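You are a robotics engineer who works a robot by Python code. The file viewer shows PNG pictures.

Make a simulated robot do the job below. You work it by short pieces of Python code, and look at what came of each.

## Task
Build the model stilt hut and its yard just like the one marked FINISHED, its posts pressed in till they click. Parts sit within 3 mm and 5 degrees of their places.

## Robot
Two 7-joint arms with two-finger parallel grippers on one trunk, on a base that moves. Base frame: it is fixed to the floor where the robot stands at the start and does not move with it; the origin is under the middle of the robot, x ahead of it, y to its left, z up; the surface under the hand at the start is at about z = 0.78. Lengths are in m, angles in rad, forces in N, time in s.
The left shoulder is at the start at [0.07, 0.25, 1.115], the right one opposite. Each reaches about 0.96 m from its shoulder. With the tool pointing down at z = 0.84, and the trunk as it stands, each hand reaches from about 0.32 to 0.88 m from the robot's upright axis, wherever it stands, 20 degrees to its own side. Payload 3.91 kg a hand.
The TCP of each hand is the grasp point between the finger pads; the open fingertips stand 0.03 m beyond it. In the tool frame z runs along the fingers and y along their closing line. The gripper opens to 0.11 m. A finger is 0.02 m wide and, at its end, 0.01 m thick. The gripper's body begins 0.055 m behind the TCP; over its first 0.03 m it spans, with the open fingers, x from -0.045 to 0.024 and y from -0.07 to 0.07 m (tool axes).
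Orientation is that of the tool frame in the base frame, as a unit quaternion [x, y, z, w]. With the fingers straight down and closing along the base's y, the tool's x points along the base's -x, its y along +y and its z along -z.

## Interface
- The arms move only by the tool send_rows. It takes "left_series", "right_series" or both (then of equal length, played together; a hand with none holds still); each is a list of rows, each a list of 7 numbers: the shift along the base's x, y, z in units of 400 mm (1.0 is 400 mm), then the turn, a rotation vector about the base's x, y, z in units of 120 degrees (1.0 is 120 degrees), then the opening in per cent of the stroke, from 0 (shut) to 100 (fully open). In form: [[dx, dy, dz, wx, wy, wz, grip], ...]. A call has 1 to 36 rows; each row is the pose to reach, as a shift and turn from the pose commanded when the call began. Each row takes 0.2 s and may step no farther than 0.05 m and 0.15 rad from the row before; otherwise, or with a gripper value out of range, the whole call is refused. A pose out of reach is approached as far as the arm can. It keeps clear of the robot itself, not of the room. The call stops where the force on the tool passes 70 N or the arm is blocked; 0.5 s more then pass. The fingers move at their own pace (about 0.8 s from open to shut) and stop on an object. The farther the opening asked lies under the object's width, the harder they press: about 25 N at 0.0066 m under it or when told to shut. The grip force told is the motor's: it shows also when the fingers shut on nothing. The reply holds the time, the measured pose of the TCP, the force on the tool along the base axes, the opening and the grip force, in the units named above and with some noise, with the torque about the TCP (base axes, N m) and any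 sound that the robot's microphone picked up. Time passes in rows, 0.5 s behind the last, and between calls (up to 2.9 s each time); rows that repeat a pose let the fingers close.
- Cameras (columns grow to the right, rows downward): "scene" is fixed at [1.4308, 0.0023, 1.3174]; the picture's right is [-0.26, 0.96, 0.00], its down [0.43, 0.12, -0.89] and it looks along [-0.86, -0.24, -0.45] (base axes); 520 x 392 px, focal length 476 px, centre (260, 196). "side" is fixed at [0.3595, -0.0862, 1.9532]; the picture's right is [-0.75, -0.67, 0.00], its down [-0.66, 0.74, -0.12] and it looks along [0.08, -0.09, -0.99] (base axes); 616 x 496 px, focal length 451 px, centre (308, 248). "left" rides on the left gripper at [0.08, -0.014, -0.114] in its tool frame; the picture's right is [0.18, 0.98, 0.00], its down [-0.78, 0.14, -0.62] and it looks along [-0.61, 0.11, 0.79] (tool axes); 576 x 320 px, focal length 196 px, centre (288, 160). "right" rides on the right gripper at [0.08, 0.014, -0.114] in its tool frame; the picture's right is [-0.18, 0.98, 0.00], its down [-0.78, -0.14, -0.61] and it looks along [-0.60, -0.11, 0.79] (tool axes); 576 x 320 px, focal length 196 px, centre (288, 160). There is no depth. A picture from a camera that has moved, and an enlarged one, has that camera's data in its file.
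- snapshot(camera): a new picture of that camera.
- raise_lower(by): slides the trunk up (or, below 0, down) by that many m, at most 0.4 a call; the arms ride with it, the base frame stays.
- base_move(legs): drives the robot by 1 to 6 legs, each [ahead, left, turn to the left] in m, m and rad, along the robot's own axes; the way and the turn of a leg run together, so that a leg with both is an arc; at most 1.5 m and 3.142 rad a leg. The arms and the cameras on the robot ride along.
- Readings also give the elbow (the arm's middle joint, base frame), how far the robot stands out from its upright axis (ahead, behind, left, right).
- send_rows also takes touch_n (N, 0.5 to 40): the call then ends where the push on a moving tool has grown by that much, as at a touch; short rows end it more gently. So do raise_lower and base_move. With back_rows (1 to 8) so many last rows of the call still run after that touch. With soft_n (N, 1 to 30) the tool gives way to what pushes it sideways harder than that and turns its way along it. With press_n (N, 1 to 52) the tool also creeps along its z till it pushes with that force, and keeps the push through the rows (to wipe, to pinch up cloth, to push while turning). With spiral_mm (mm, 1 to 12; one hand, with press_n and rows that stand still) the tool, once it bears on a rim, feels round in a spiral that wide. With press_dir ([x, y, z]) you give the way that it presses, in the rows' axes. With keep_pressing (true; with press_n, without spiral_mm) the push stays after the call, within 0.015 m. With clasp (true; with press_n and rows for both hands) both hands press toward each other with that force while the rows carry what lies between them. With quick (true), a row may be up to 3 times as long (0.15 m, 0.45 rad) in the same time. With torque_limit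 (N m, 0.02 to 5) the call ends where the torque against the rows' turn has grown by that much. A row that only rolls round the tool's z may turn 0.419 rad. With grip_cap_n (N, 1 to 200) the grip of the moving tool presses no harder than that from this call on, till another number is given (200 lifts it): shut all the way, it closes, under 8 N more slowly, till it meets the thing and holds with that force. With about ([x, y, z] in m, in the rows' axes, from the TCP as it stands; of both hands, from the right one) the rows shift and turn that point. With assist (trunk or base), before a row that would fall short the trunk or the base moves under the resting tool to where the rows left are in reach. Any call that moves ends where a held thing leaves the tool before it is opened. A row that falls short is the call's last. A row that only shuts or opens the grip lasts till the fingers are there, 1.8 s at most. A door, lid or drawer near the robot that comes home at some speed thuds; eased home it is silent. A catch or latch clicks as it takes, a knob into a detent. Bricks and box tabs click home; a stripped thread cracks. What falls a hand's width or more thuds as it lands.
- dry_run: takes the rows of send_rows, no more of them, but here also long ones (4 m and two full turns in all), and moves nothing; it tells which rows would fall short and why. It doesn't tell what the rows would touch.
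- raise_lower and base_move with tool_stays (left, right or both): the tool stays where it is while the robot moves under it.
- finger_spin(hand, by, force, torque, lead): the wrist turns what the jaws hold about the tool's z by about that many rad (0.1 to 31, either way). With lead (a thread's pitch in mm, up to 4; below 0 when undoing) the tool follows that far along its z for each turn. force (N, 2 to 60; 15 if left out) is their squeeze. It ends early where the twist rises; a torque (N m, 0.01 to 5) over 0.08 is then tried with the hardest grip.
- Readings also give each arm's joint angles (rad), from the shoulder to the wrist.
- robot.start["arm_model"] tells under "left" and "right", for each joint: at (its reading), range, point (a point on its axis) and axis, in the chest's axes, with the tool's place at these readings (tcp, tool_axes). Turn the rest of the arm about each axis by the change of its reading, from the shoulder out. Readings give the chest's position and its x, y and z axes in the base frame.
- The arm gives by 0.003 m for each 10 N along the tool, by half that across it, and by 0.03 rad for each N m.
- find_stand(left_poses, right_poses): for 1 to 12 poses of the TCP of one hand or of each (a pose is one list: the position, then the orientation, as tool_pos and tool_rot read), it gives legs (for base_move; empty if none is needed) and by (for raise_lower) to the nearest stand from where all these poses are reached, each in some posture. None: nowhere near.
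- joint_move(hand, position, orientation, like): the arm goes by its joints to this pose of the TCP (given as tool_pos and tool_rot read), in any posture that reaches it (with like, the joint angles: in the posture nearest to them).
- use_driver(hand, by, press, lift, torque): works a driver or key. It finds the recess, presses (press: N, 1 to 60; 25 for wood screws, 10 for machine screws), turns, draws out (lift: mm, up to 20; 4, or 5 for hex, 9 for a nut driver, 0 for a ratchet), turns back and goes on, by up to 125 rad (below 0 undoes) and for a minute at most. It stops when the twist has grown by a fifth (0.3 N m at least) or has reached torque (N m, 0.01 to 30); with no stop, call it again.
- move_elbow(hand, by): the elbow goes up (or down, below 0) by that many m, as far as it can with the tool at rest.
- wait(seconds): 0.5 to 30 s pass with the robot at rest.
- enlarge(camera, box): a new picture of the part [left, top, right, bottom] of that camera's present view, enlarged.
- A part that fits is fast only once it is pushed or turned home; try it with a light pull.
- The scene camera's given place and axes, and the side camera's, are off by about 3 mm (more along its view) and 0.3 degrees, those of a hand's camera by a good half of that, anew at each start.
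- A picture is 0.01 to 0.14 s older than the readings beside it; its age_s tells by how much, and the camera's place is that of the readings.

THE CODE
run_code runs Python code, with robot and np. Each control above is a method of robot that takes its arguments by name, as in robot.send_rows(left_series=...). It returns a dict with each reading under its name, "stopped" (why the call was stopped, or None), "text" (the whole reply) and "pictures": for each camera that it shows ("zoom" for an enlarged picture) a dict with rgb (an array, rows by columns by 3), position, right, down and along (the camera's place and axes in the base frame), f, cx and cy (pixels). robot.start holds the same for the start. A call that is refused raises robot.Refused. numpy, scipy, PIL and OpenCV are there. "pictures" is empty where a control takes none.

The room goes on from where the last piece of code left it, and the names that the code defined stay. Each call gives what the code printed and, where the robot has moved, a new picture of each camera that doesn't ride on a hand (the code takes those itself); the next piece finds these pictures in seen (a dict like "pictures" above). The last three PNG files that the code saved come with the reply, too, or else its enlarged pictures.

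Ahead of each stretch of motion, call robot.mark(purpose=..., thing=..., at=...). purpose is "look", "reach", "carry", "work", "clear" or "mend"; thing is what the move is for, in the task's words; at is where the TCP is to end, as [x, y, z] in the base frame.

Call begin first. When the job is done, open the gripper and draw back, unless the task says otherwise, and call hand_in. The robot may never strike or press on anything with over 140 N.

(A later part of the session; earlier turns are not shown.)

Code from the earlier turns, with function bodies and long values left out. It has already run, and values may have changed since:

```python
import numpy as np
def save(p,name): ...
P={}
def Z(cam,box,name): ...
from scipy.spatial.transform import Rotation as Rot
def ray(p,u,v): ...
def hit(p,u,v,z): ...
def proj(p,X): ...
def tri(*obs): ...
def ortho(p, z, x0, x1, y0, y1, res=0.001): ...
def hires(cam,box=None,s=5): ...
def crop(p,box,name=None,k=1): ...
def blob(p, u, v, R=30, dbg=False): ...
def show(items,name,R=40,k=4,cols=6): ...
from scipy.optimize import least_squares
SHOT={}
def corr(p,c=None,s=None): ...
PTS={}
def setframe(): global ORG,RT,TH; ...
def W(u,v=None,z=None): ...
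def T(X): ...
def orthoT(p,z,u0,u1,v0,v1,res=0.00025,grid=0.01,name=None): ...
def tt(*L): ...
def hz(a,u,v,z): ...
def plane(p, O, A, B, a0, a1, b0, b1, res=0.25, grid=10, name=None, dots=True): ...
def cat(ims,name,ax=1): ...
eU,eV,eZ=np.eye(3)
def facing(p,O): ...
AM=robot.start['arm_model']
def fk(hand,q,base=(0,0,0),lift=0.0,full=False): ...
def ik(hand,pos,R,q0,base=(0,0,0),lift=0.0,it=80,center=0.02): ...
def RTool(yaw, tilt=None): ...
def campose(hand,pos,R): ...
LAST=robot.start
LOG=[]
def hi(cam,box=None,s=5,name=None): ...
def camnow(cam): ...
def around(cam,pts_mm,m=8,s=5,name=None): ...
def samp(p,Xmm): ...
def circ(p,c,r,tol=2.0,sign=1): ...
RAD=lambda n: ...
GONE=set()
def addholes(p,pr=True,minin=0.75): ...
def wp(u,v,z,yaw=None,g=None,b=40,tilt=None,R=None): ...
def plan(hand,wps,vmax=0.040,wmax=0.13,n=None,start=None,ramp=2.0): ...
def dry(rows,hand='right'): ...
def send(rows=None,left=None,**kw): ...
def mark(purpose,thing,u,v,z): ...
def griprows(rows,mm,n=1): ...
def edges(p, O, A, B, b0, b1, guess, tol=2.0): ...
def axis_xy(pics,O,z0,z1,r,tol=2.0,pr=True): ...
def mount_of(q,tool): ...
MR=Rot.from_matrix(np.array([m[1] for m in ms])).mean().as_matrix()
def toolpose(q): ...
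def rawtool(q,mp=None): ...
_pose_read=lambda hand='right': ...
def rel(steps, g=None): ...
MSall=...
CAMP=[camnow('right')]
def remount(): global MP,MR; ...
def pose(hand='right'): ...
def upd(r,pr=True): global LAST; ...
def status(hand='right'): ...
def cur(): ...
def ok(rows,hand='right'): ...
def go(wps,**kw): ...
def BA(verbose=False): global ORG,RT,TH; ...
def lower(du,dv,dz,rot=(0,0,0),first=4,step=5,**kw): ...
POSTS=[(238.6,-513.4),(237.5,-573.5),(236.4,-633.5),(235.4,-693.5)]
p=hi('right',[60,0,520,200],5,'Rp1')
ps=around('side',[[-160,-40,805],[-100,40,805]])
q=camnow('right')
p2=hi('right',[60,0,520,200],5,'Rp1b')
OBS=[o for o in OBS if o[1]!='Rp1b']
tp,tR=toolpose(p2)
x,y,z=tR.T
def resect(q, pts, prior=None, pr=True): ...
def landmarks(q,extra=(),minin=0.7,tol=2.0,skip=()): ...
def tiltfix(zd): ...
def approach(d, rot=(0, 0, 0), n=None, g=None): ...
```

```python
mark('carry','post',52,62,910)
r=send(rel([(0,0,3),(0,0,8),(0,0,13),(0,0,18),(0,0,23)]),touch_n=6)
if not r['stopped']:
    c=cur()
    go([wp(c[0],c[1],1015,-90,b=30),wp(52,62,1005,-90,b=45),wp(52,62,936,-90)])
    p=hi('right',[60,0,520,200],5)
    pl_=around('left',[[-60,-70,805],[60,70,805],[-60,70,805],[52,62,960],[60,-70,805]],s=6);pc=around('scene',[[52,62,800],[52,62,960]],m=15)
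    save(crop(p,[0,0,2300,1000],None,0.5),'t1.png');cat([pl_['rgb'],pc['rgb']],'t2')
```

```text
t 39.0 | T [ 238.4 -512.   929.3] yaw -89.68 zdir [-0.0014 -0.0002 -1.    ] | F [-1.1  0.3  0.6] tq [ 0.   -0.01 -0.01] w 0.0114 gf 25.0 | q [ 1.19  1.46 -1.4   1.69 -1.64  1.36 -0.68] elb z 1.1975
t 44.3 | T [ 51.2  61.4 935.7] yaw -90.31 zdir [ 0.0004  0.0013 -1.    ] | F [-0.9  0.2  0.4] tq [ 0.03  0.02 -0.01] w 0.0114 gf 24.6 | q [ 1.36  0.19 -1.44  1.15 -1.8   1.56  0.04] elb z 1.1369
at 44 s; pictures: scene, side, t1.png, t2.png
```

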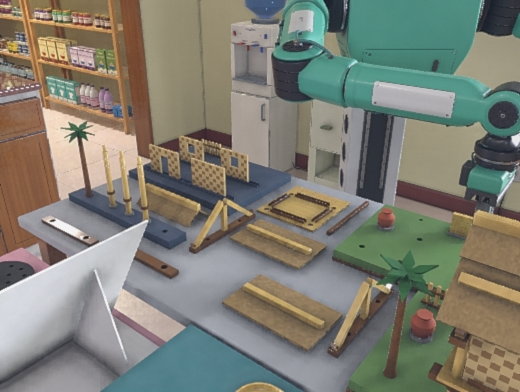

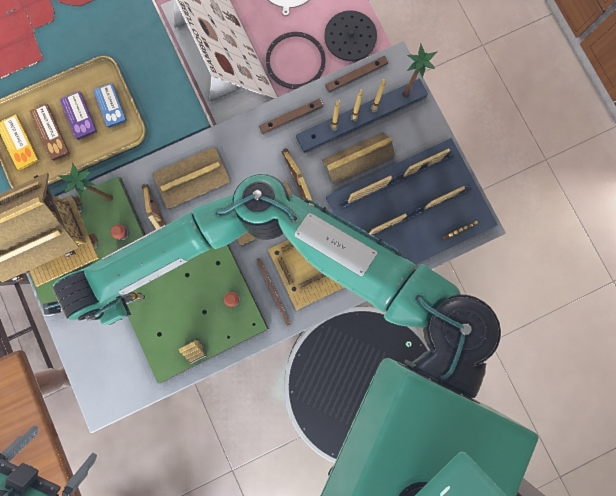

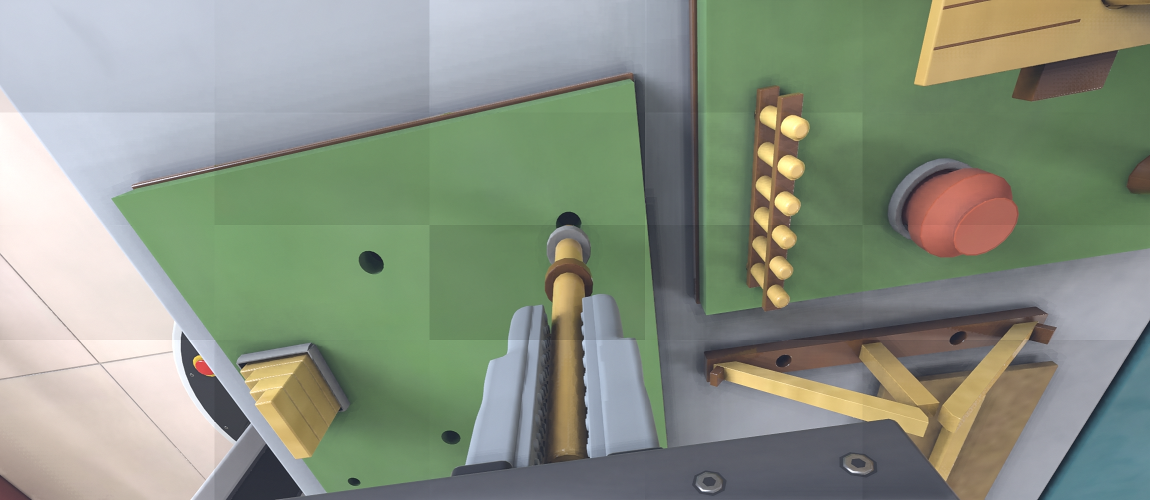

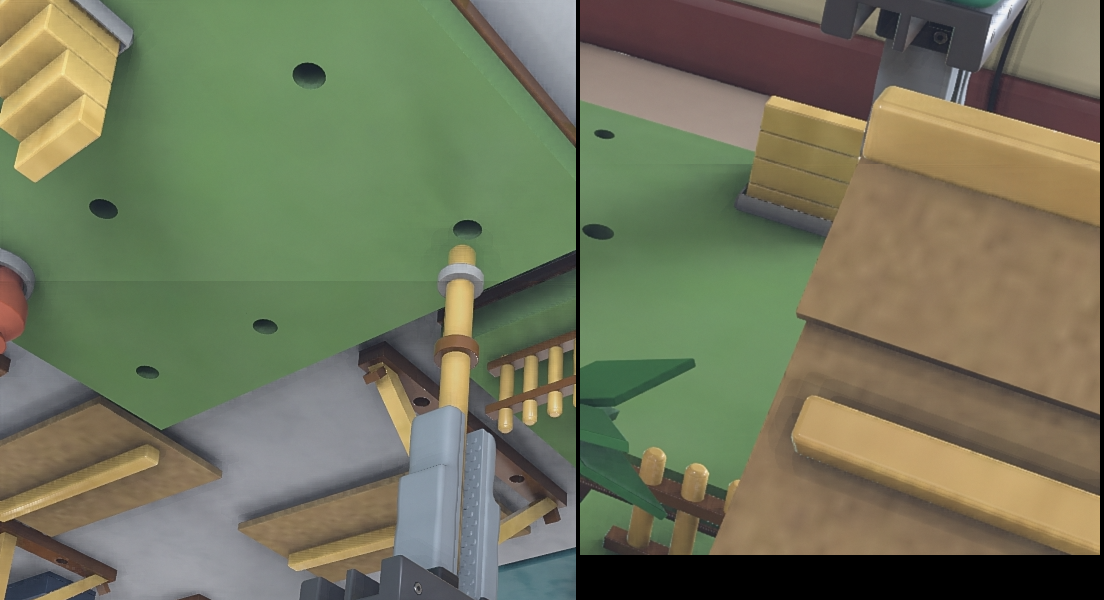

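```python
PTS['T2_b']=W(np.array([272.5,-54.3,789.7])/1000)
def resect(q,pts,prior=None,pr=True):
    X=W(np.array([a for a,b in pts])/1000);uv=np.array([b for a,b in pts]);prior=np.array([.001]*3+[.005]*3) if prior is None else prior
    s=least_squares(lambda d:np.r_[((proj(corr(q,None,d),X)-uv)/0.5).ravel(),d/prior],np.zeros(6),x_scale=1e-3,loss='soft_l1',f_scale=2)
    SHOT[q['shot']]=s.x
    if pr:
        print(q['cam'],'resect n',len(pts),'rms %.2f'%np.sqrt((s.fun[:-6]**2).mean()*.25),'d',(s.x[:3]*1000).round(2),np.degrees(s.x[3:]).round(3),end=' ')
        if q['cam']=='right': tp,tR=toolpose(q);print('-> tool',tp.round(2),'yaw %.2f'%np.degrees(np.arctan2(-tR[1,0],-tR[0,0])),'zdir',tR[:,2],end='')
        print()
resect(p,landmarks(p,minin=0.6,tol=3));resect(pl_,landmarks(pl_,tol=3))
O=[52,62,0]
cat([plane(pl_,O,facing(pl_,O),eZ,-20,20,795,900,0.12,5),plane(p,[0,0,836],-eV,eU,-85,-40,30,75,0.1,5),plane(p,[0,0,805.3],-eV,eU,-85,-40,30,75,0.1,5)],'t1')
print(circ(p,[52,62,835.5],10,2,0),circ(p,[52,62,871.5],9.5,2,0))
print(axis_xy([p,pl_],O,845,858,6));print(axis_xy([p,pl_],O,882,895,6))
```

```text
right resect n 5 rms 0.51 d [ 0.03 -0.33  0.33] [-0.078  0.034 -0.193] -> tool [ 51.23  61.29 935.33] yaw -90.13 zdir [-0.0014  0.0003 -1.    ]
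left resect n 7 rms 0.27 d [0.08 0.51 0.11] [0.096 0.042 0.001] 
(array([ 51.7688,  61.9504, 835.5   ]), np.float64(9.913821203660476), np.float64(0.4583333333333333)) (array([ 51.7495,  62.269 , 871.5   ]), np.float64(9.368100893263723), np.float64(0.5))
    right [-0.98  0.18] [-5.65  6.1 ] mid 0.23 width 11.75
    left [-0.6 -0.8] [-4.3   7.55] mid 1.63 width 11.85
[51.4731 60.3607]
    right [-0.98  0.18] [-4.5  6.1] mid 0.80 width 10.60
    left [-0.6 -0.8] [-4.25  7.6 ] mid 1.68 width 11.85
[50.9494 60.6945]
at 44 s; pictures: t1.png
```

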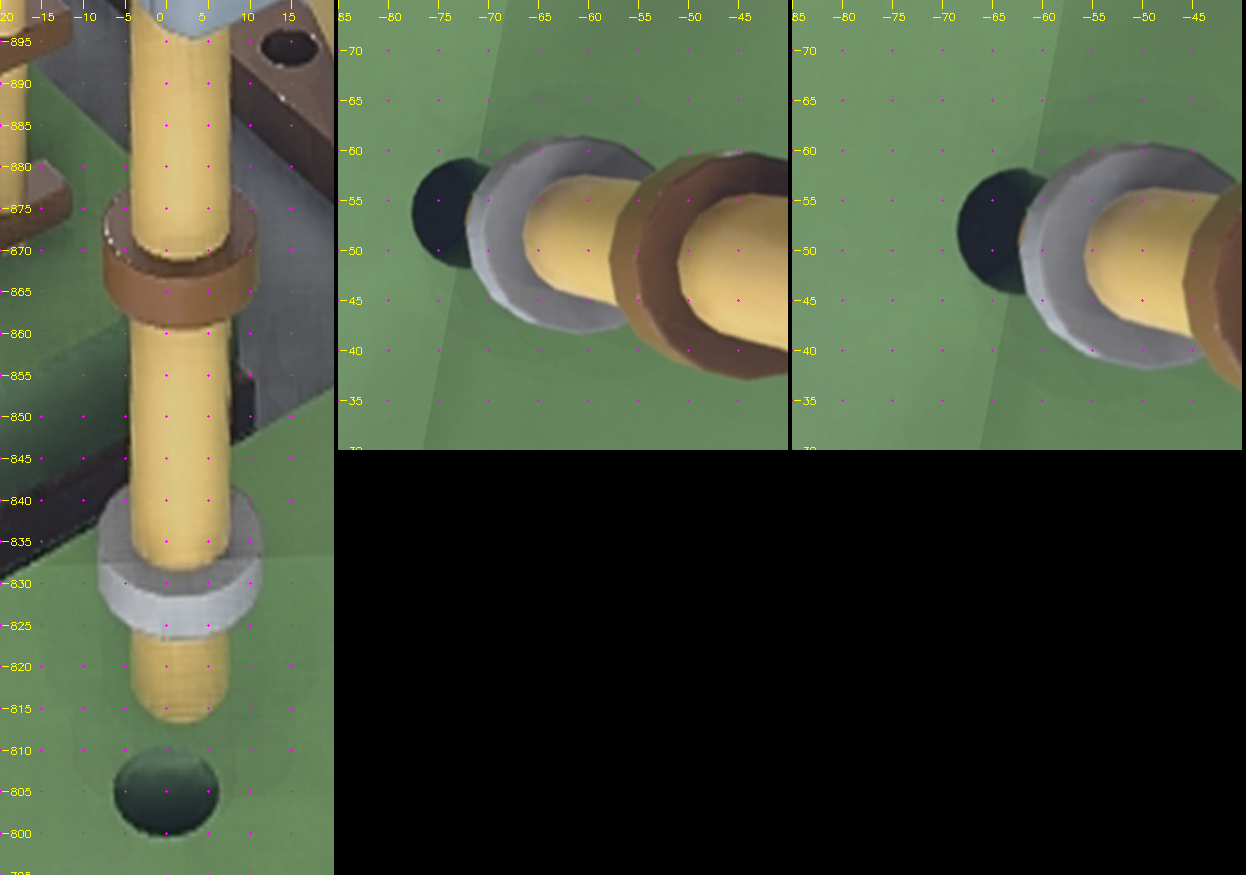

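```python
mark('work','post',52,62,909)
lower(0.5,1.5,-27,first=4,step=4.5,touch_n=8)
pl_=around('left',[[52,62,795],[52,62,900]],s=6,m=10);O=[52,62,0]
plane(pl_,O,facing(pl_,O),eZ,-20,20,790,860,0.12,5,'t1')
```

```text
t 45.9 | T [ 52.6  62.3 910.3] yaw -90.15 zdir [-0.0026  0.0044 -1.    ] | F [-1.6  1.5  3.2] tq [ 0.05  0.14 -0.02] w 0.0114 gf 25.0 | q [ 1.33  0.18 -1.46  1.12 -1.81  1.52  0.03] elb z 1.1211
   >> heard: snap
at 46 s; pictures: scene, side, t1.png
```

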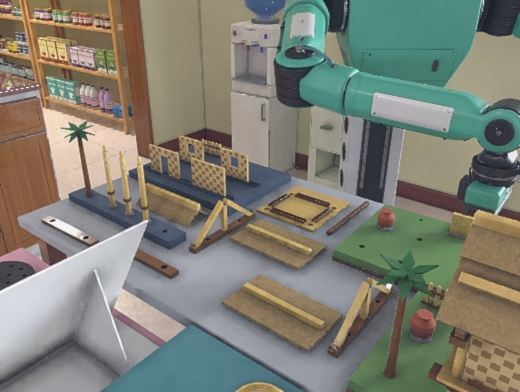

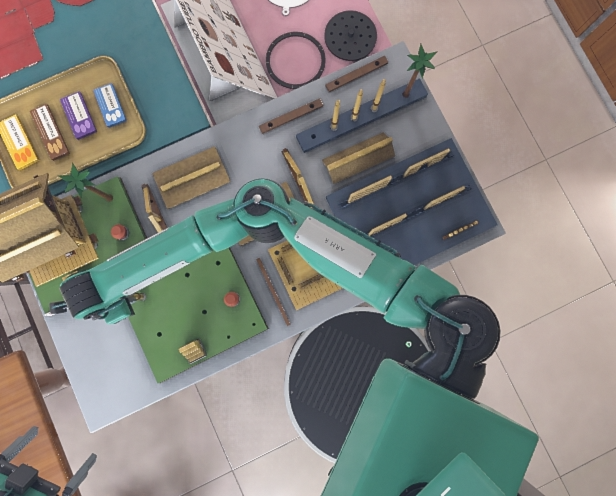

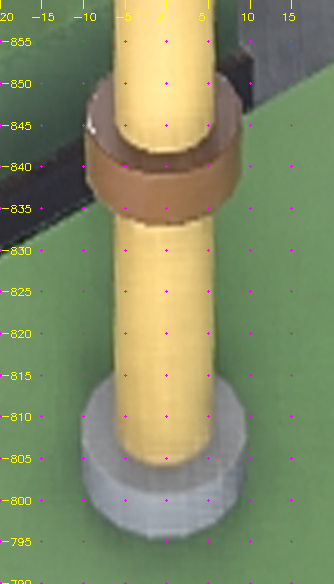

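```python
send(rel([(0,0,1.2),(0,0,2.2),(0,0,3.0)]),touch_n=7)
pl_=around('left',[[52,62,795],[52,62,900]],s=6,m=10);O=[52,62,0]
plane(pl_,O,facing(pl_,O),eZ,-20,20,790,860,0.12,5,'t1')
```

```text
t 46.7 | T [ 52.6  62.2 910.3] yaw -90.18 zdir [-0.003   0.0043 -1.    ] | F [-2.5  2.7 -1.9] tq [ 0.09  0.07 -0.01] w 0.0114 gf 24.8 | q [ 1.33  0.18 -1.46  1.12 -1.81  1.52  0.03] elb z 1.1245
at 47 s; pictures: scene, side, t1.png
```

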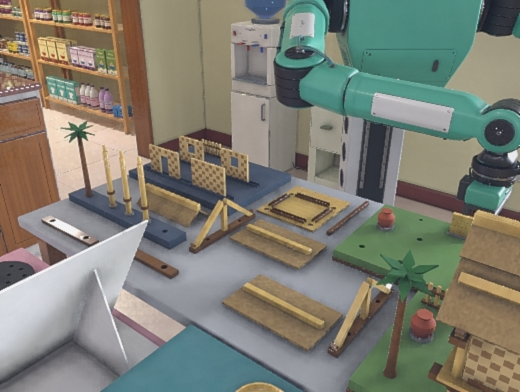

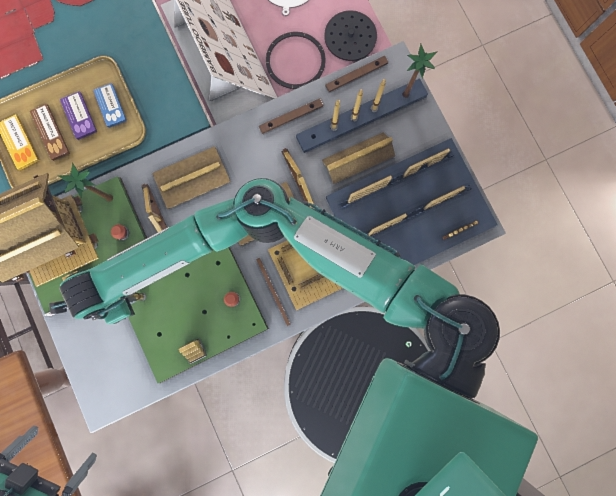

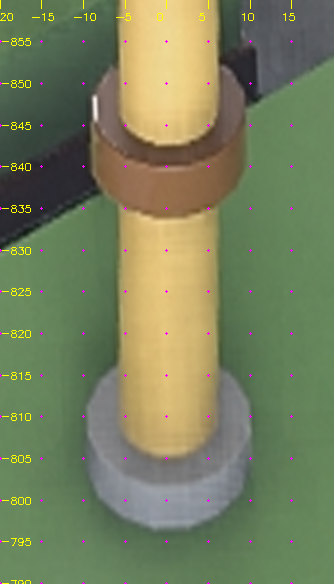

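```python
def post_in_tool(q,guess,zt):
    # tip face centre of a standing post, from the hand camera
    f=circ(q,[*guess,zt-16],6.0,2.5,0);return f
def fetch_hover(i,yaw0=-90):
    c=cur();mark('clear','post',c[0],c[1],1010)
    send(rel([(0,0,0)],34))
    mark('reach','post',*POSTS[i],905)
    go([wp(c[0],c[1],1035,yaw0,b=30),wp(*POSTS[i],1030,-90,b=35),wp(*POSTS[i],950,-90)])
    q=hi('right',[60,0,520,200],5)
    resect(q,landmarks(q,minin=0.6,tol=3,extra=[((*POSTS[j],799.6),6.25,1) for j in range(i)]))
    plane(q,[POSTS[i][0],POSTS[i][1],955.6],-eV,eU,-15,15,-12,12,0.06,2,'t1');return q
p=fetch_hover(1)
```

```text
t 47.5 | T [ 52.  63. 911.] yaw -90.25 zdir [-0.0002  0.0033 -1.    ] | F [-0.4  0.4 -0.1] tq [0.02 0.03 0.01] w 0.0342 gf 0.1 | q [ 1.34  0.18 -1.46  1.12 -1.81  1.52  0.03] elb z 1.1245
t 53.4 | T [ 238.9 -573.7  951.2] yaw -90.09 zdir [ 0.0018 -0.0019 -1.    ] | F [-0.2  0.1  0.1] tq [-0.02 -0.02  0.01] w 0.0342 gf 0.1 | q [ 1.1   1.58 -1.31  1.69 -1.59  1.36 -0.8 ] elb z 1.22
right resect n 4 rms 0.16 d [-0.13  0.37  0.68] [-0.134 -0.109 -0.053] -> tool [ 238.34 -574.56  951.13] yaw -90.11 zdir [-0.0006 -0.0038 -1.    ]
at 53 s; pictures: scene, side, t1.png
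```

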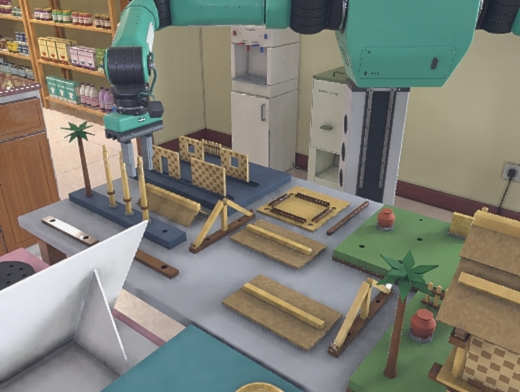

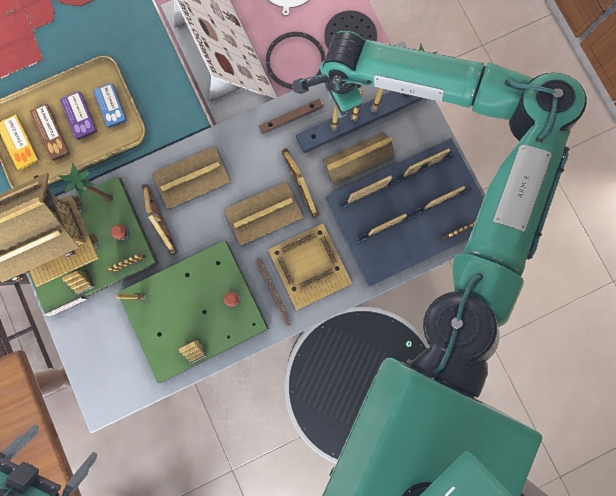

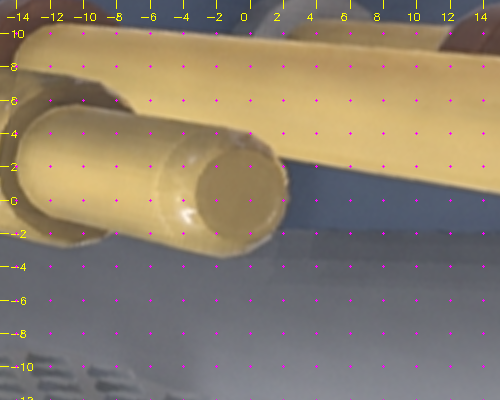

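```python
def take_post(i,q,tip,hole):
    tp,tR=toolpose(q);zd=(tR[:,2]+(RT.T@pose()[1])[:,2])/2
    mark('reach','post',*POSTS[i],905)
    send(griprows(approach((tip[0]-tp[0],tip[1]-tp[1],905.3-tp[2]),(*tiltfix(zd),0)),0))
    assert LAST['right_width']>0.007
    mark('carry','post',*hole,910)
    c=cur()
    rows=plan('right',[wp(c[0],c[1],1018,-90,b=30),wp(*hole,1005,-90,b=45),wp(*hole,934,-90)],ramp=3)
    assert ok(rows);send(rows)
def see_post(hole):
    global p,pl_,pc
    p=hi('right',[60,0,520,200],5)
    pl_=around('left',[[-60,-70,805],[60,70,805],[-60,70,805],[*hole,900],[60,-70,805],[-135,-160,805],[45,-145,805]],s=6)
    resect(p,landmarks(p,minin=0.6,tol=3));resect(pl_,landmarks(pl_,tol=3))
    O=[*hole,0];pc=around('scene',[[*hole,800],[*hole,900]],m=15)
    cat([plane(pl_,O,facing(pl_,O),eZ,-20,20,795,900,0.15,5),plane(pc,O,facing(pc,O),eZ,-20,20,795,900,0.15,5),plane(p,[*hole,834],-eV,eU,-22,22,-22,22,0.1,5)],'t1')
    print('low',axis_xy([p,pl_],O,843,856,6,2.5)-hole);print('high',axis_xy([p,pl_],O,880,890,6,2.5)-hole)
take_post(1,p,(237.9,-573.3),(-52,62));GONE.add('H_bl')
see_post((-52,62))
```

```text
t 55.0 | T [ 238.7 -571.8  903.5] yaw -90.15 zdir [-0.0002 -0.0001 -1.    ] | F [ 0.5 -0.2 -0.4] tq [-0.06  0.01 -0.03] w 0.0112 gf 24.9 | q [ 1.04  1.55 -1.35  1.65 -1.61  1.26 -0.79] elb z 1.2112
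t 61.0 | T [-53.6  59.8 934.8] yaw -89.70 zdir [ 0.0029  0.0061 -1.    ] | F [0. 0. 0.] tq [-0.03  0.03 -0.01] w 0.0111 gf 24.5 | q [ 1.34  0.16 -1.47  1.38 -1.81  1.58  0.3 ] elb z 1.1282
right resect n 2 rms 0.06 d [ 0.5  -0.04  0.01] [-0.025  0.108 -0.34 ] -> tool [-52.86  59.64 934.85] yaw -89.37 zdir [ 0.0007  0.006  -1.    ]
left resect n 7 rms 0.11 d [0.1  0.4  0.34] [ 0.025  0.018 -0.045] 
    right [-0.99  0.17] [-5.75  6.05] mid 0.15 width 11.80
    left [-0.74 -0.67] [-5.55  6.35] mid 0.40 width 11.90
low [-0.2131 -0.3607]
    right [-0.99  0.17] [-5.7   6.05] mid 0.18 width 11.75
    left [-0.74 -0.67] [-5.35  6.6 ] mid 0.63 width 11.95
high [-0.2822 -0.6197]
at 61 s; pictures: scene, side, t1.png
```

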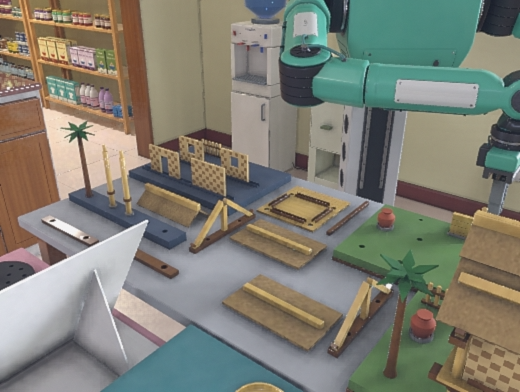

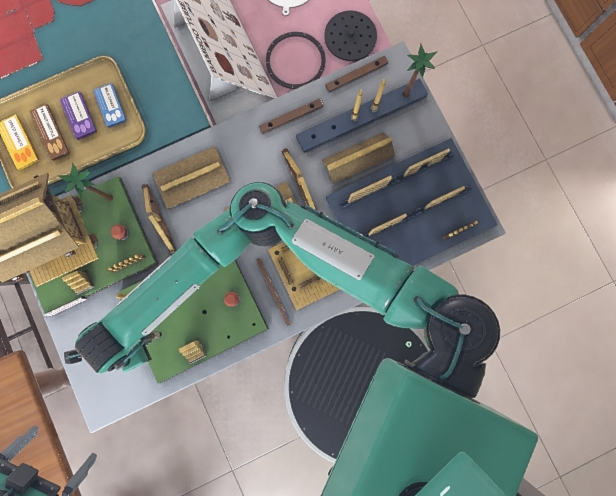

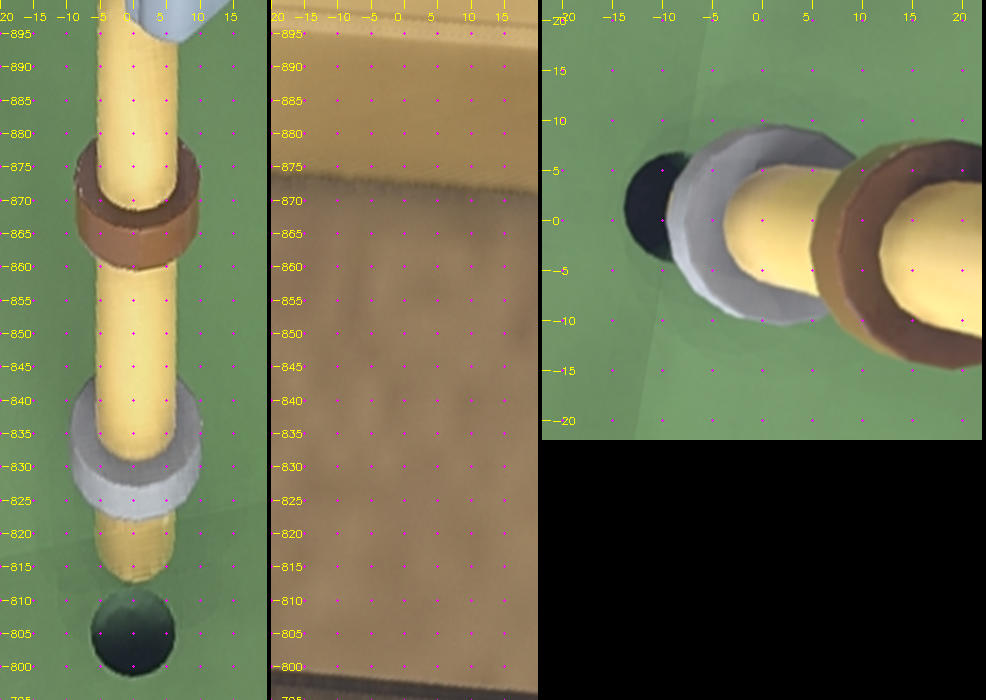

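```python
mark('work','post',-52,62,908)
lower(0.25,0.7,-28,(-0.3,0,0),first=4,step=4.5,touch_n=10)
```

```text
t 62.8 | T [-54.3  62.3 910.7] yaw -89.68 zdir [ 0.006 -0.001 -1.   ] | F [0.7 0.2 4.6] tq [-0.07  0.07  0.01] w 0.0111 gf 24.9 | q [ 1.31  0.15 -1.5   1.35 -1.83  1.55  0.28] elb z 1.1131
   >> heard: snap
at 63 s; pictures: scene, side
```

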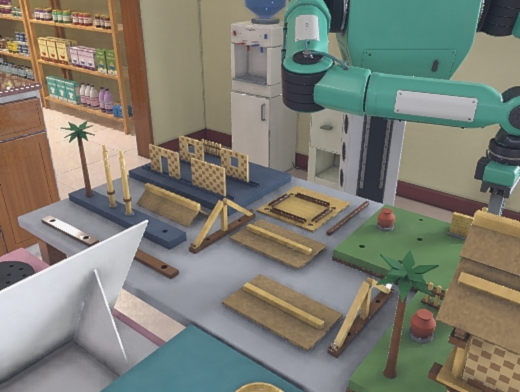

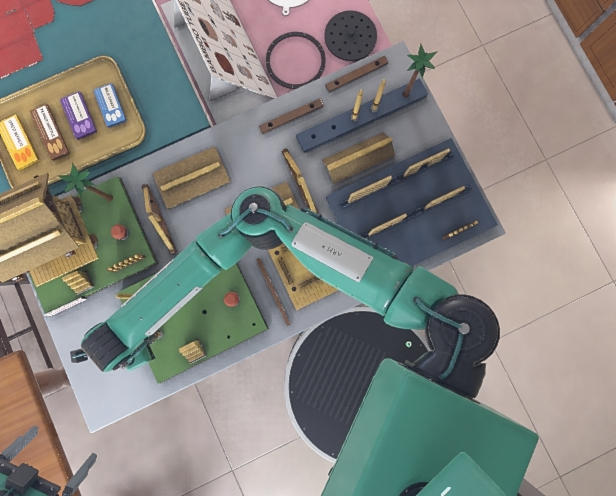

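```python
GONE.add('H_fl')
p=fetch_hover(2)
def check_posts(holes):
    global pl_,ps
    pl_=around('left',[[-60,-70,805],[60,70,805],[-60,70,805],[52,62,970],[-52,62,970],[52,-62,970],[-52,-62,970],[60,-70,805],[-135,-160,805],[45,-145,805]],s=6)
    resect(pl_,landmarks(pl_,tol=3))
    ps=around('side',[[-60,-70,805],[60,70,805],[52,62,970],[-52,62,970],[52,-62,970],[-52,-62,970]],s=6,m=12)
    for h in holes:
        print(h,'low',axis_xy([ps,pl_],[*h,0],820,832,6,2,False)-h,'high',axis_xy([ps,pl_],[*h,0],915,935,6,2.5,False)-h)
    cat([plane(pl_,[*h,0],facing(pl_,[*h,0]),eZ,-20,20,790,970,0.2,10) for h in holes],'t2')
check_posts([(52,62),(-52,62)])
```

```text
t 63.8 | T [-54.2  62.4 910.6] yaw -89.68 zdir [ 0.0051 -0.0033 -1.    ] | F [-1.  -0.5 -0.2] tq [-0.02 -0.01  0.01] w 0.0341 gf 0.0 | q [ 1.32  0.15 -1.5   1.35 -1.83  1.55  0.28] elb z 1.1142
t 70.0 | T [ 238.7 -634.3  946.1] yaw -90.24 zdir [-0.0075  0.0008 -1.    ] | F [-0.4  0.4 -0.4] tq [-0.01  0.02  0.01] w 0.0341 gf 0.1 | q [ 1.12  1.67 -1.35  1.64 -1.54  1.34 -0.93] elb z 1.2239
right resect n 3 rms 0.23 d [-0.02 -0.2   0.32] [-0.046 -0.013 -0.158] -> tool [ 238.65 -634.43  945.82] yaw -90.13 zdir [-0.0095  0.0004 -1.    ]
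left resect n 8 rms 0.27 d [-0.61  0.53  0.09] [ 0.111 -0.026 -0.026] 
(52, 62) low [ 0.953  -0.6564] high [0.2856 0.0037]
(-52, 62) low [ 0.3377 -0.2985] high [ 0.3596 -0.2109]
at 70 s; pictures: scene, side, t1.png, t2.png
```

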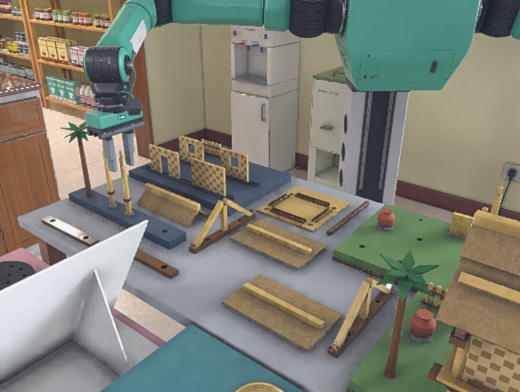

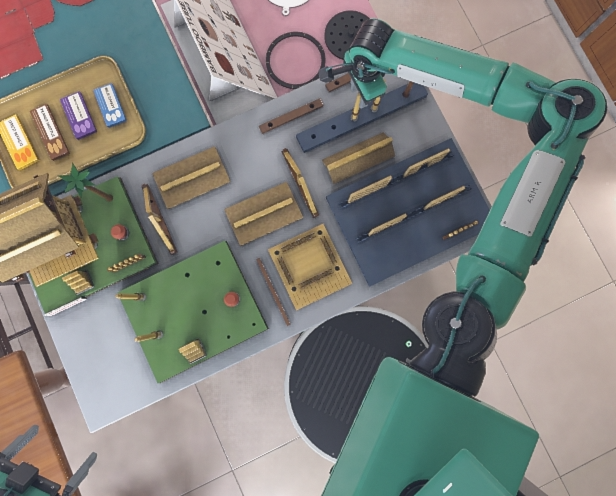

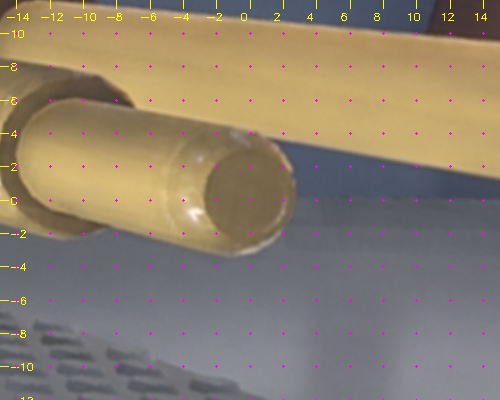

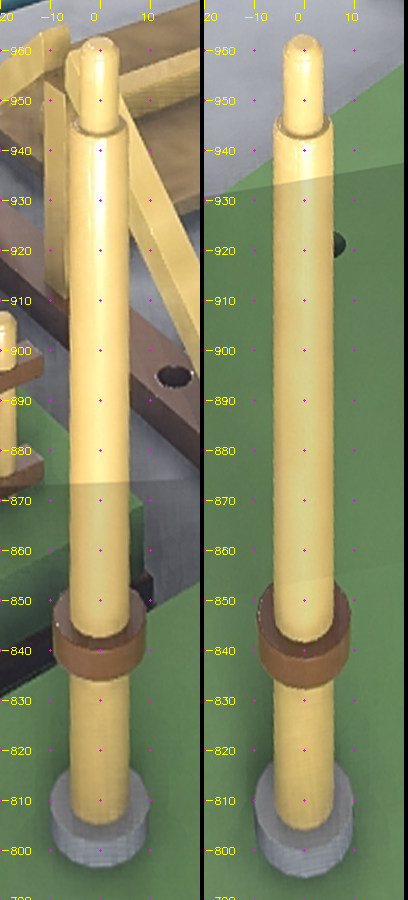

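```python
take_post(2,p,(236.8,-633.5),(52,-62))
see_post((52,-62))
```

```text
t 71.6 | T [ 236.4 -632.   907.2] yaw -90.10 zdir [ 0.0015 -0.0022 -1.    ] | F [ 0.7 -0.4  0.8] tq [-0.03 -0.   -0.02] w 0.0115 gf 25.3 | q [ 1.06  1.65 -1.4   1.63 -1.56  1.23 -0.92] elb z 1.22
t 77.2 | T [ 51.6 -63.1 932.2] yaw -90.15 zdir [ 0.0022  0.0033 -1.    ] | F [-1.  -0.1  0.3] tq [ 0.02 -0.02  0.01] w 0.0114 gf 24.6 | q [ 1.3   0.51 -1.42  1.59 -1.81  1.59  0.16] elb z 1.1215
right resect n 4 rms 0.28 d [ 0.4  -0.23 -0.48] [-0.079 -0.023 -0.186] -> tool [ 51.98 -62.83 932.55] yaw -90.02 zdir [-0.0003  0.0024 -1.    ]
left resect n 7 rms 0.28 d [ 0.26  0.74 -0.53] [ 0.155 -0.014 -0.072] 
    right [-0.98  0.18] [-6.35  5.55] mid -0.40 width 11.90
    left [-0.75 -0.66] [-4.25  6.8 ] mid 1.28 width 11.05
low [ 0.0374 -1.9674]
    right [-0.98  0.18] [-5.2   5.45] mid 0.13 width 10.65
    left [-0.75 -0.66] [-4.9  7. ] mid 1.05 width 11.90
high [-0.3505 -1.1889]
at 77 s; pictures: scene, side, t1.png
```

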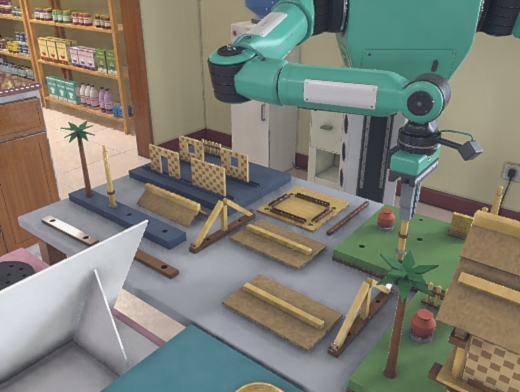

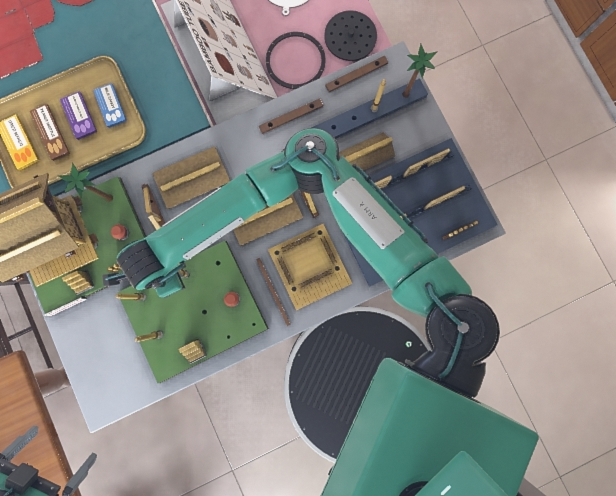

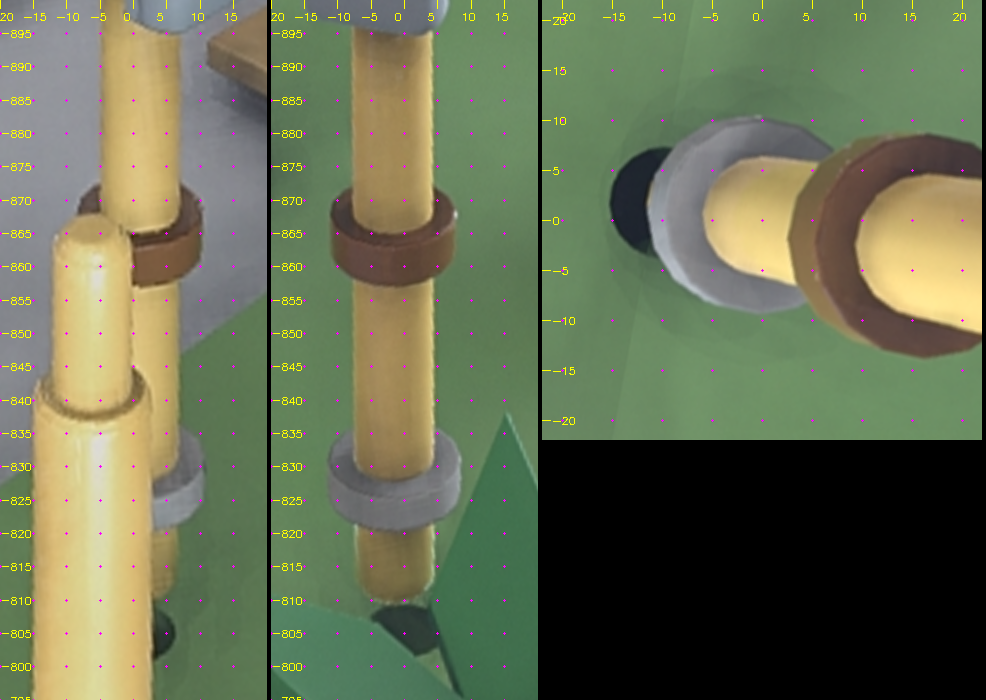

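```python
mark('work','post',52,-62,910)
lower(-0.15,1.4,-24,first=3,step=4.5,touch_n=10)
```

```text
t 78.8 | T [ 52.  -61.8 911.1] yaw -90.17 zdir [ 0.0026  0.0025 -1.    ] | F [-0.1  1.3  6.7] tq [-0.05  0.05 -0.01] w 0.0114 gf 24.9 | q [ 1.27  0.51 -1.43  1.57 -1.84  1.56  0.14] elb z 1.1103
   >> heard: snap
at 79 s; pictures: scene, side
```

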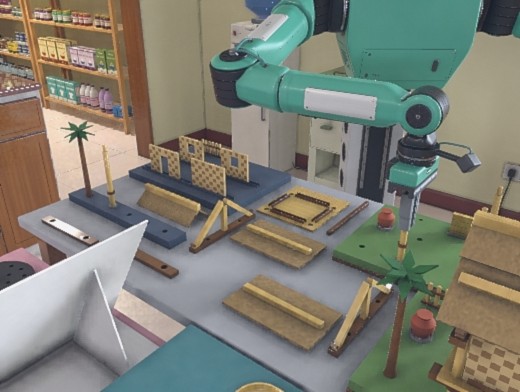

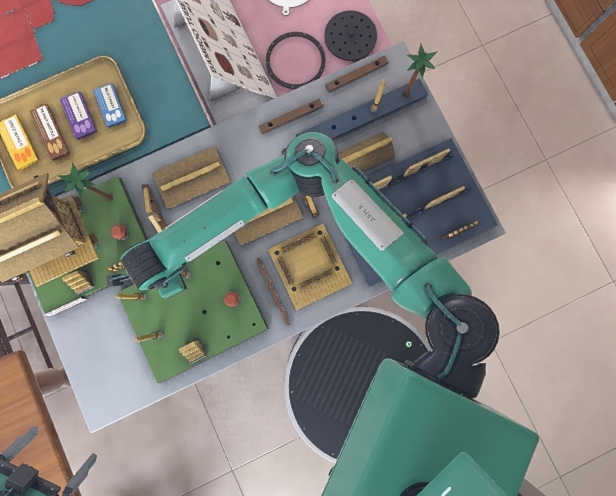

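```python
GONE.add('H_br')
p=fetch_hover(3)
pc=around('scene',[[235,-840,800],[235,-640,1060]],m=15);save(pc,'t2.png')
```

```text
t 79.7 | T [ 51.2 -61.6 910. ] yaw -90.18 zdir [-0.0012 -0.001  -1.    ] | F [ 1.4  0.  -0.4] tq [-0.03 -0.01  0.02] w 0.0344 gf 0.0 | q [ 1.27  0.5  -1.43  1.57 -1.83  1.56  0.14] elb z 1.1108
t 85.5 | T [ 235.1 -693.6  948.5] yaw -90.24 zdir [ 0.0053  0.0029 -1.    ] | F [ 0.1 -1.1  1. ] tq [-0.03 -0.03  0.04] w 0.0344 gf 0.1 | q [ 1.17  1.76 -1.44  1.6  -1.5   1.29 -1.06] elb z 1.2373
right resect n 3 rms 0.21 d [0.11 0.04 0.83] [ 0.025 -0.069 -0.19 ] -> tool [ 234.94 -694.02  947.86] yaw -90.13 zdir [ 0.0025  0.0038 -1.    ]
at 85 s; pictures: scene, side, t1.png, t2.png
```

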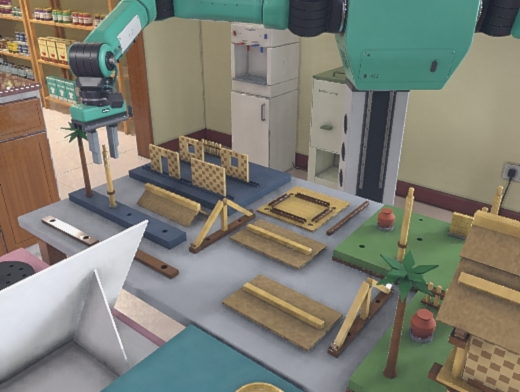

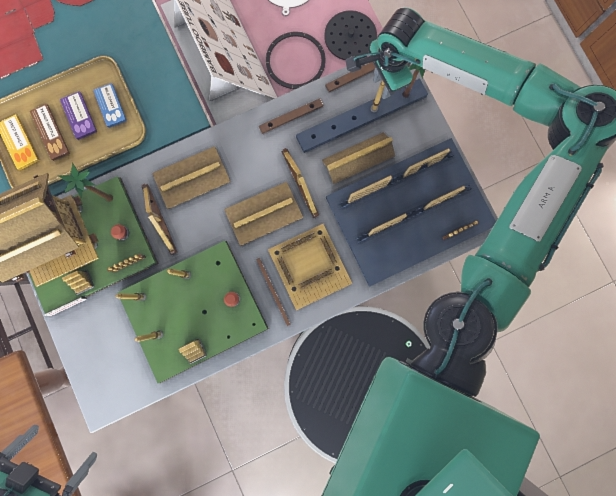

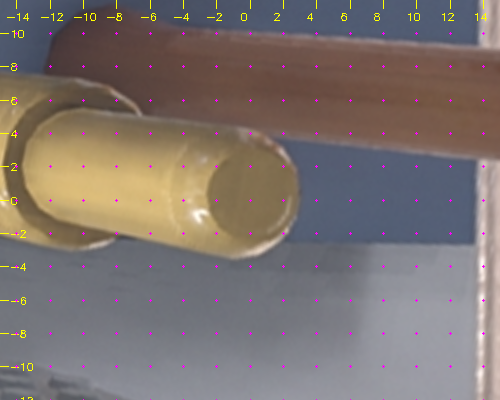

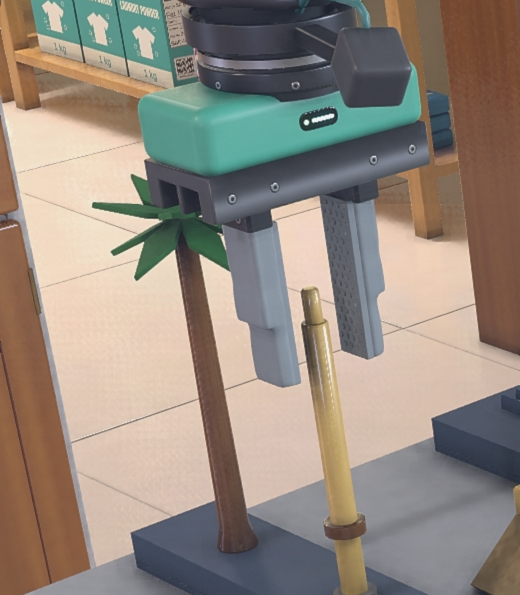

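```python
tp,tR=toolpose(p);zd=(tR[:,2]+(RT.T@pose()[1])[:,2])/2;hole=(-52,-62)
mark('reach','post',*POSTS[3],925)
send(griprows(approach((235.6-tp[0],-693.6-tp[1],925.3-tp[2]),(*tiltfix(zd),0)),0))
assert LAST['right_width']>0.007
mark('carry','post',*hole,930);c=cur()
go([wp(c[0],c[1],1040,-90,b=30),wp(*hole,1025,-90,b=45),wp(*hole,955,-90)],ramp=3)
see_post(hole)
print('scene',axis_xy([p,pc],[*hole,0],843,856,6,2.5)-hole)
```

```text
t 86.9 | T [ 236.4 -693.6  925.5] yaw -90.18 zdir [ 0.0022  0.0046 -1.    ] | F [-0.7  0.6 -0.3] tq [-0.02  0.01  0.  ] w 0.0109 gf 25.4 | q [ 1.14  1.74 -1.47  1.58 -1.5   1.24 -1.06] elb z 1.2343
t 93.0 | T [-50.8 -60.9 955.9] yaw -89.74 zdir [-0.0017 -0.006  -1.    ] | F [-0.3 -0.6 -0.1] tq [-0.01  0.01  0.04] w 0.0108 gf 25.2 | q [ 1.31  0.44 -1.42  1.8  -1.79  1.66  0.42] elb z 1.1208
right resect n 3 rms 0.08 d [-0.33  0.58 -0.57] [-0.138 -0.045 -0.114] -> tool [-51.28 -61.23 956.89] yaw -89.68 zdir [-0.0039 -0.008  -1.    ]
left resect n 6 rms 0.14 d [ 0.19  0.5  -0.37] [ 0.131 -0.026 -0.024] 
    right [-0.98  0.19] [-6.6  5.5] mid -0.55 width 12.10
    left [-0.86 -0.52] [-6.    5.85] mid -0.07 width 11.85
low [ 0.4473 -0.594 ]
    right [-0.98  0.19] [-6.6   5.45] mid -0.57 width 12.05
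    left [-0.86 -0.52] [-6.2   5.65] mid -0.27 width 11.85
high [ 0.5224 -0.3318]
    right [-0.98  0.19] [-6.6  5.5] mid -0.55 width 12.10
    scene [-0.27  0.96] [-6.55  5.5 ] mid -0.52 width 12.05
scene [ 0.4821 -0.4101]
at 93 s; pictures: scene, side, t1.png
```

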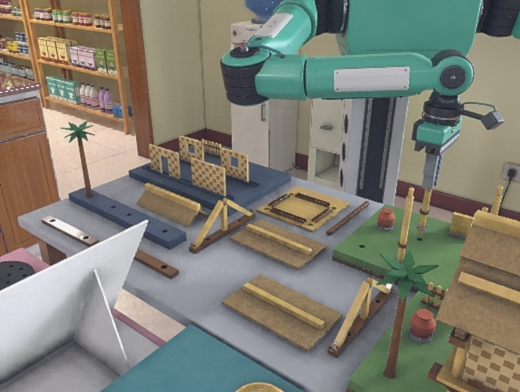

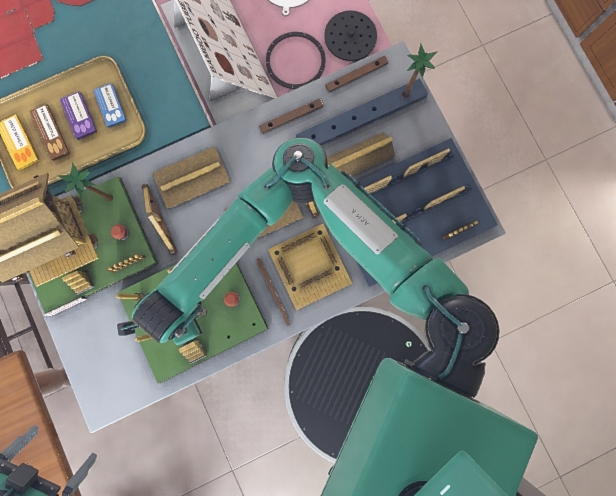

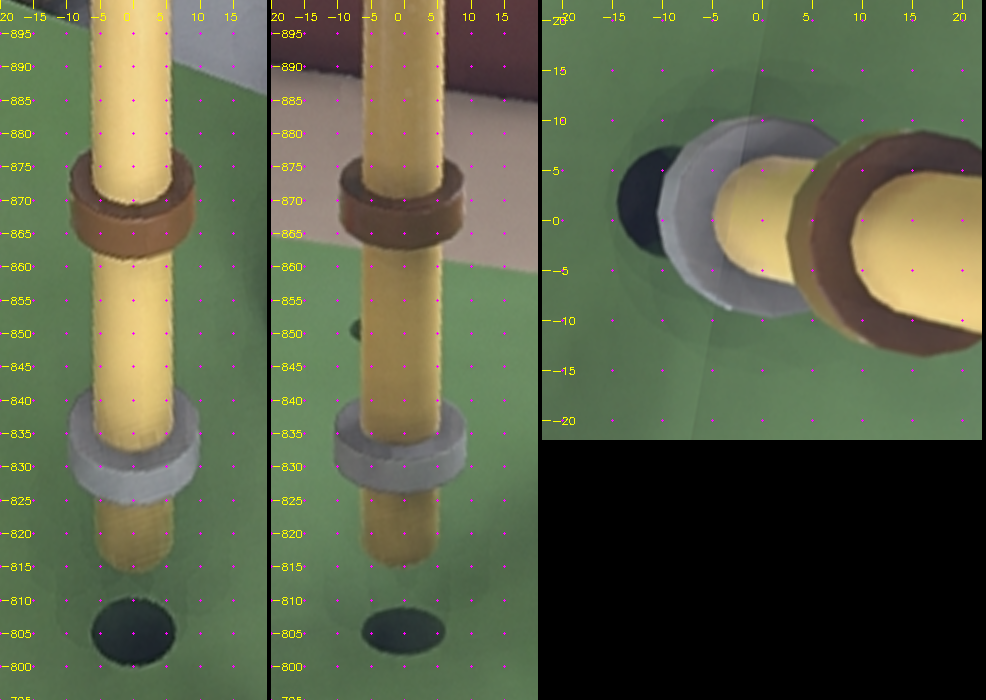

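```python
mark('work','post',-52,-62,930)
lower(-0.45,-0.2,-28.5,(0.4,0,0),first=4,step=4.5,touch_n=10)
```

```text
t 94.7 | T [-52.3 -62.1 930.9] yaw -89.68 zdir [ 0.0017  0.0034 -1.    ] | F [-0.2 -1.4  6.9] tq [-0.09  0.04  0.  ] w 0.0108 gf 24.3 | q [ 1.27  0.45 -1.44  1.79 -1.84  1.62  0.41] elb z 1.1078
   >> heard: snap
at 95 s; pictures: scene, side
```

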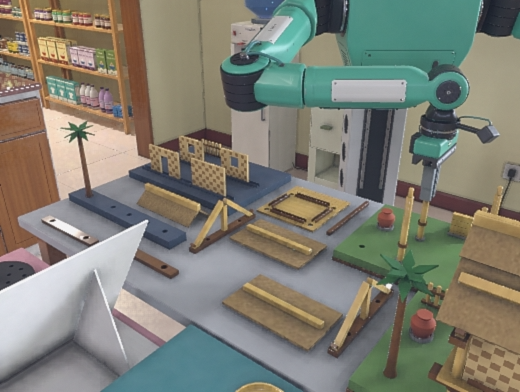

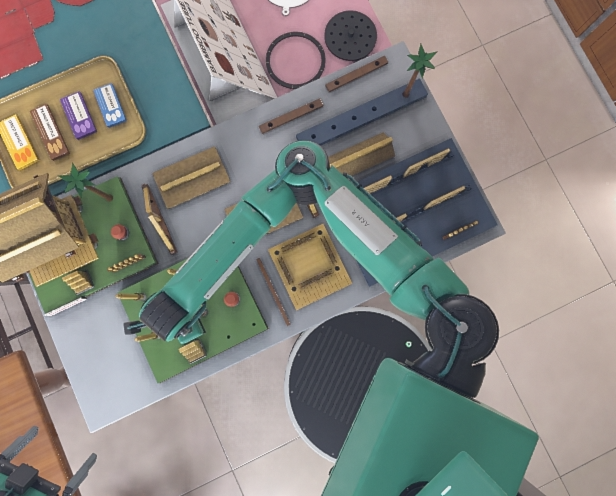

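```python
GONE.add('H_fr')
P['s_card']['cam']='side'
print('card top corner',tt(('s_card',108,375),('c1',560,521)),'foot',hz('s_card',432,482,0.76),hz('s_card',103,490,0.76))
def armpts(u,v,z,yaw,q0,lift=None,tilt=None):
    b=LAST['robot x, y, heading'];lift=LAST['chest position'][2]-1.1154 if lift is None else lift
    rg=np.array(AM['right']['range']);q=np.array(q0,float);pos=W(np.array([u,v,z])/1000);R=RTool(yaw,tilt)
    for k in range(60):
        p_,Rt,pts,ax=fk('right',q,b,lift,True);e=np.r_[pos-p_,0.3*Rot.from_matrix(R@Rt.T).as_rotvec()]
        J=np.vstack([np.cross(ax,p_-pts).T,0.3*ax.T]);dq=J.T@np.linalg.solve(J@J.T+1e-4*np.eye(6),e);q=np.clip(q+dq*min(1,0.15/np.abs(dq).max()),rg[:,0],rg[:,1])
    return q,T(pts)*1000
def segd(X,A,B):
    X,A,B=map(np.asarray,(X,A,B));t=np.clip((X-A)@(B-A)/((B-A)@(B-A)),0,1);return np.linalg.norm(X-A-t[...,None]*(B-A),axis=-1)
palm=np.array([[234+38*np.cos(a),-788+38*np.sin(a),986] for a in np.linspace(0,6.28,20)]+[[234,-788,975]])
qh=[1.14,1.74,-1.47,1.58,-1.5,1.24,-1.06]
for u,v in((321.7,-487.8),(350,-702.2)):
    for lf in(None,0.17):
        q,pts=armpts(u,v,812,-90,qh,lf);print(q.round(2),'elbow',pts[3].round(),'wrist',pts[5].round(),'palm-forearm axis',segd(palm,pts[3],pts[5]).min().round())
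```

```text
card top corner (array([ 417.5, -336.8,  965.8]), [0.7, 0.7]) foot [ 397.8 -480.3  760. ] [ 474.8 -313.7  760. ]
[ 1.12  1.18 -1.49  1.22 -1.62  1.2  -0.86] elbow [  48. -697. 1138.] wrist [ 322. -488. 1002.] palm-forearm axis 181.0
[ 1.04  1.08 -1.55  1.08 -1.58  1.06 -0.91] elbow [  54. -670. 1183.] wrist [ 322. -488. 1002.] palm-forearm axis 206.0
[ 1.06  1.33 -1.55  0.92 -1.36  1.13 -1.37] elbow [  17. -750. 1158.] wrist [ 350. -702. 1002.] palm-forearm axis 70.0
[ 0.96  1.2  -1.6   0.73 -1.24  1.01 -1.47] elbow [  32. -715. 1192.] wrist [ 350. -702. 1002.] palm-forearm axis 81.0
at 95 s; pictures: none, as the robot has not moved
```

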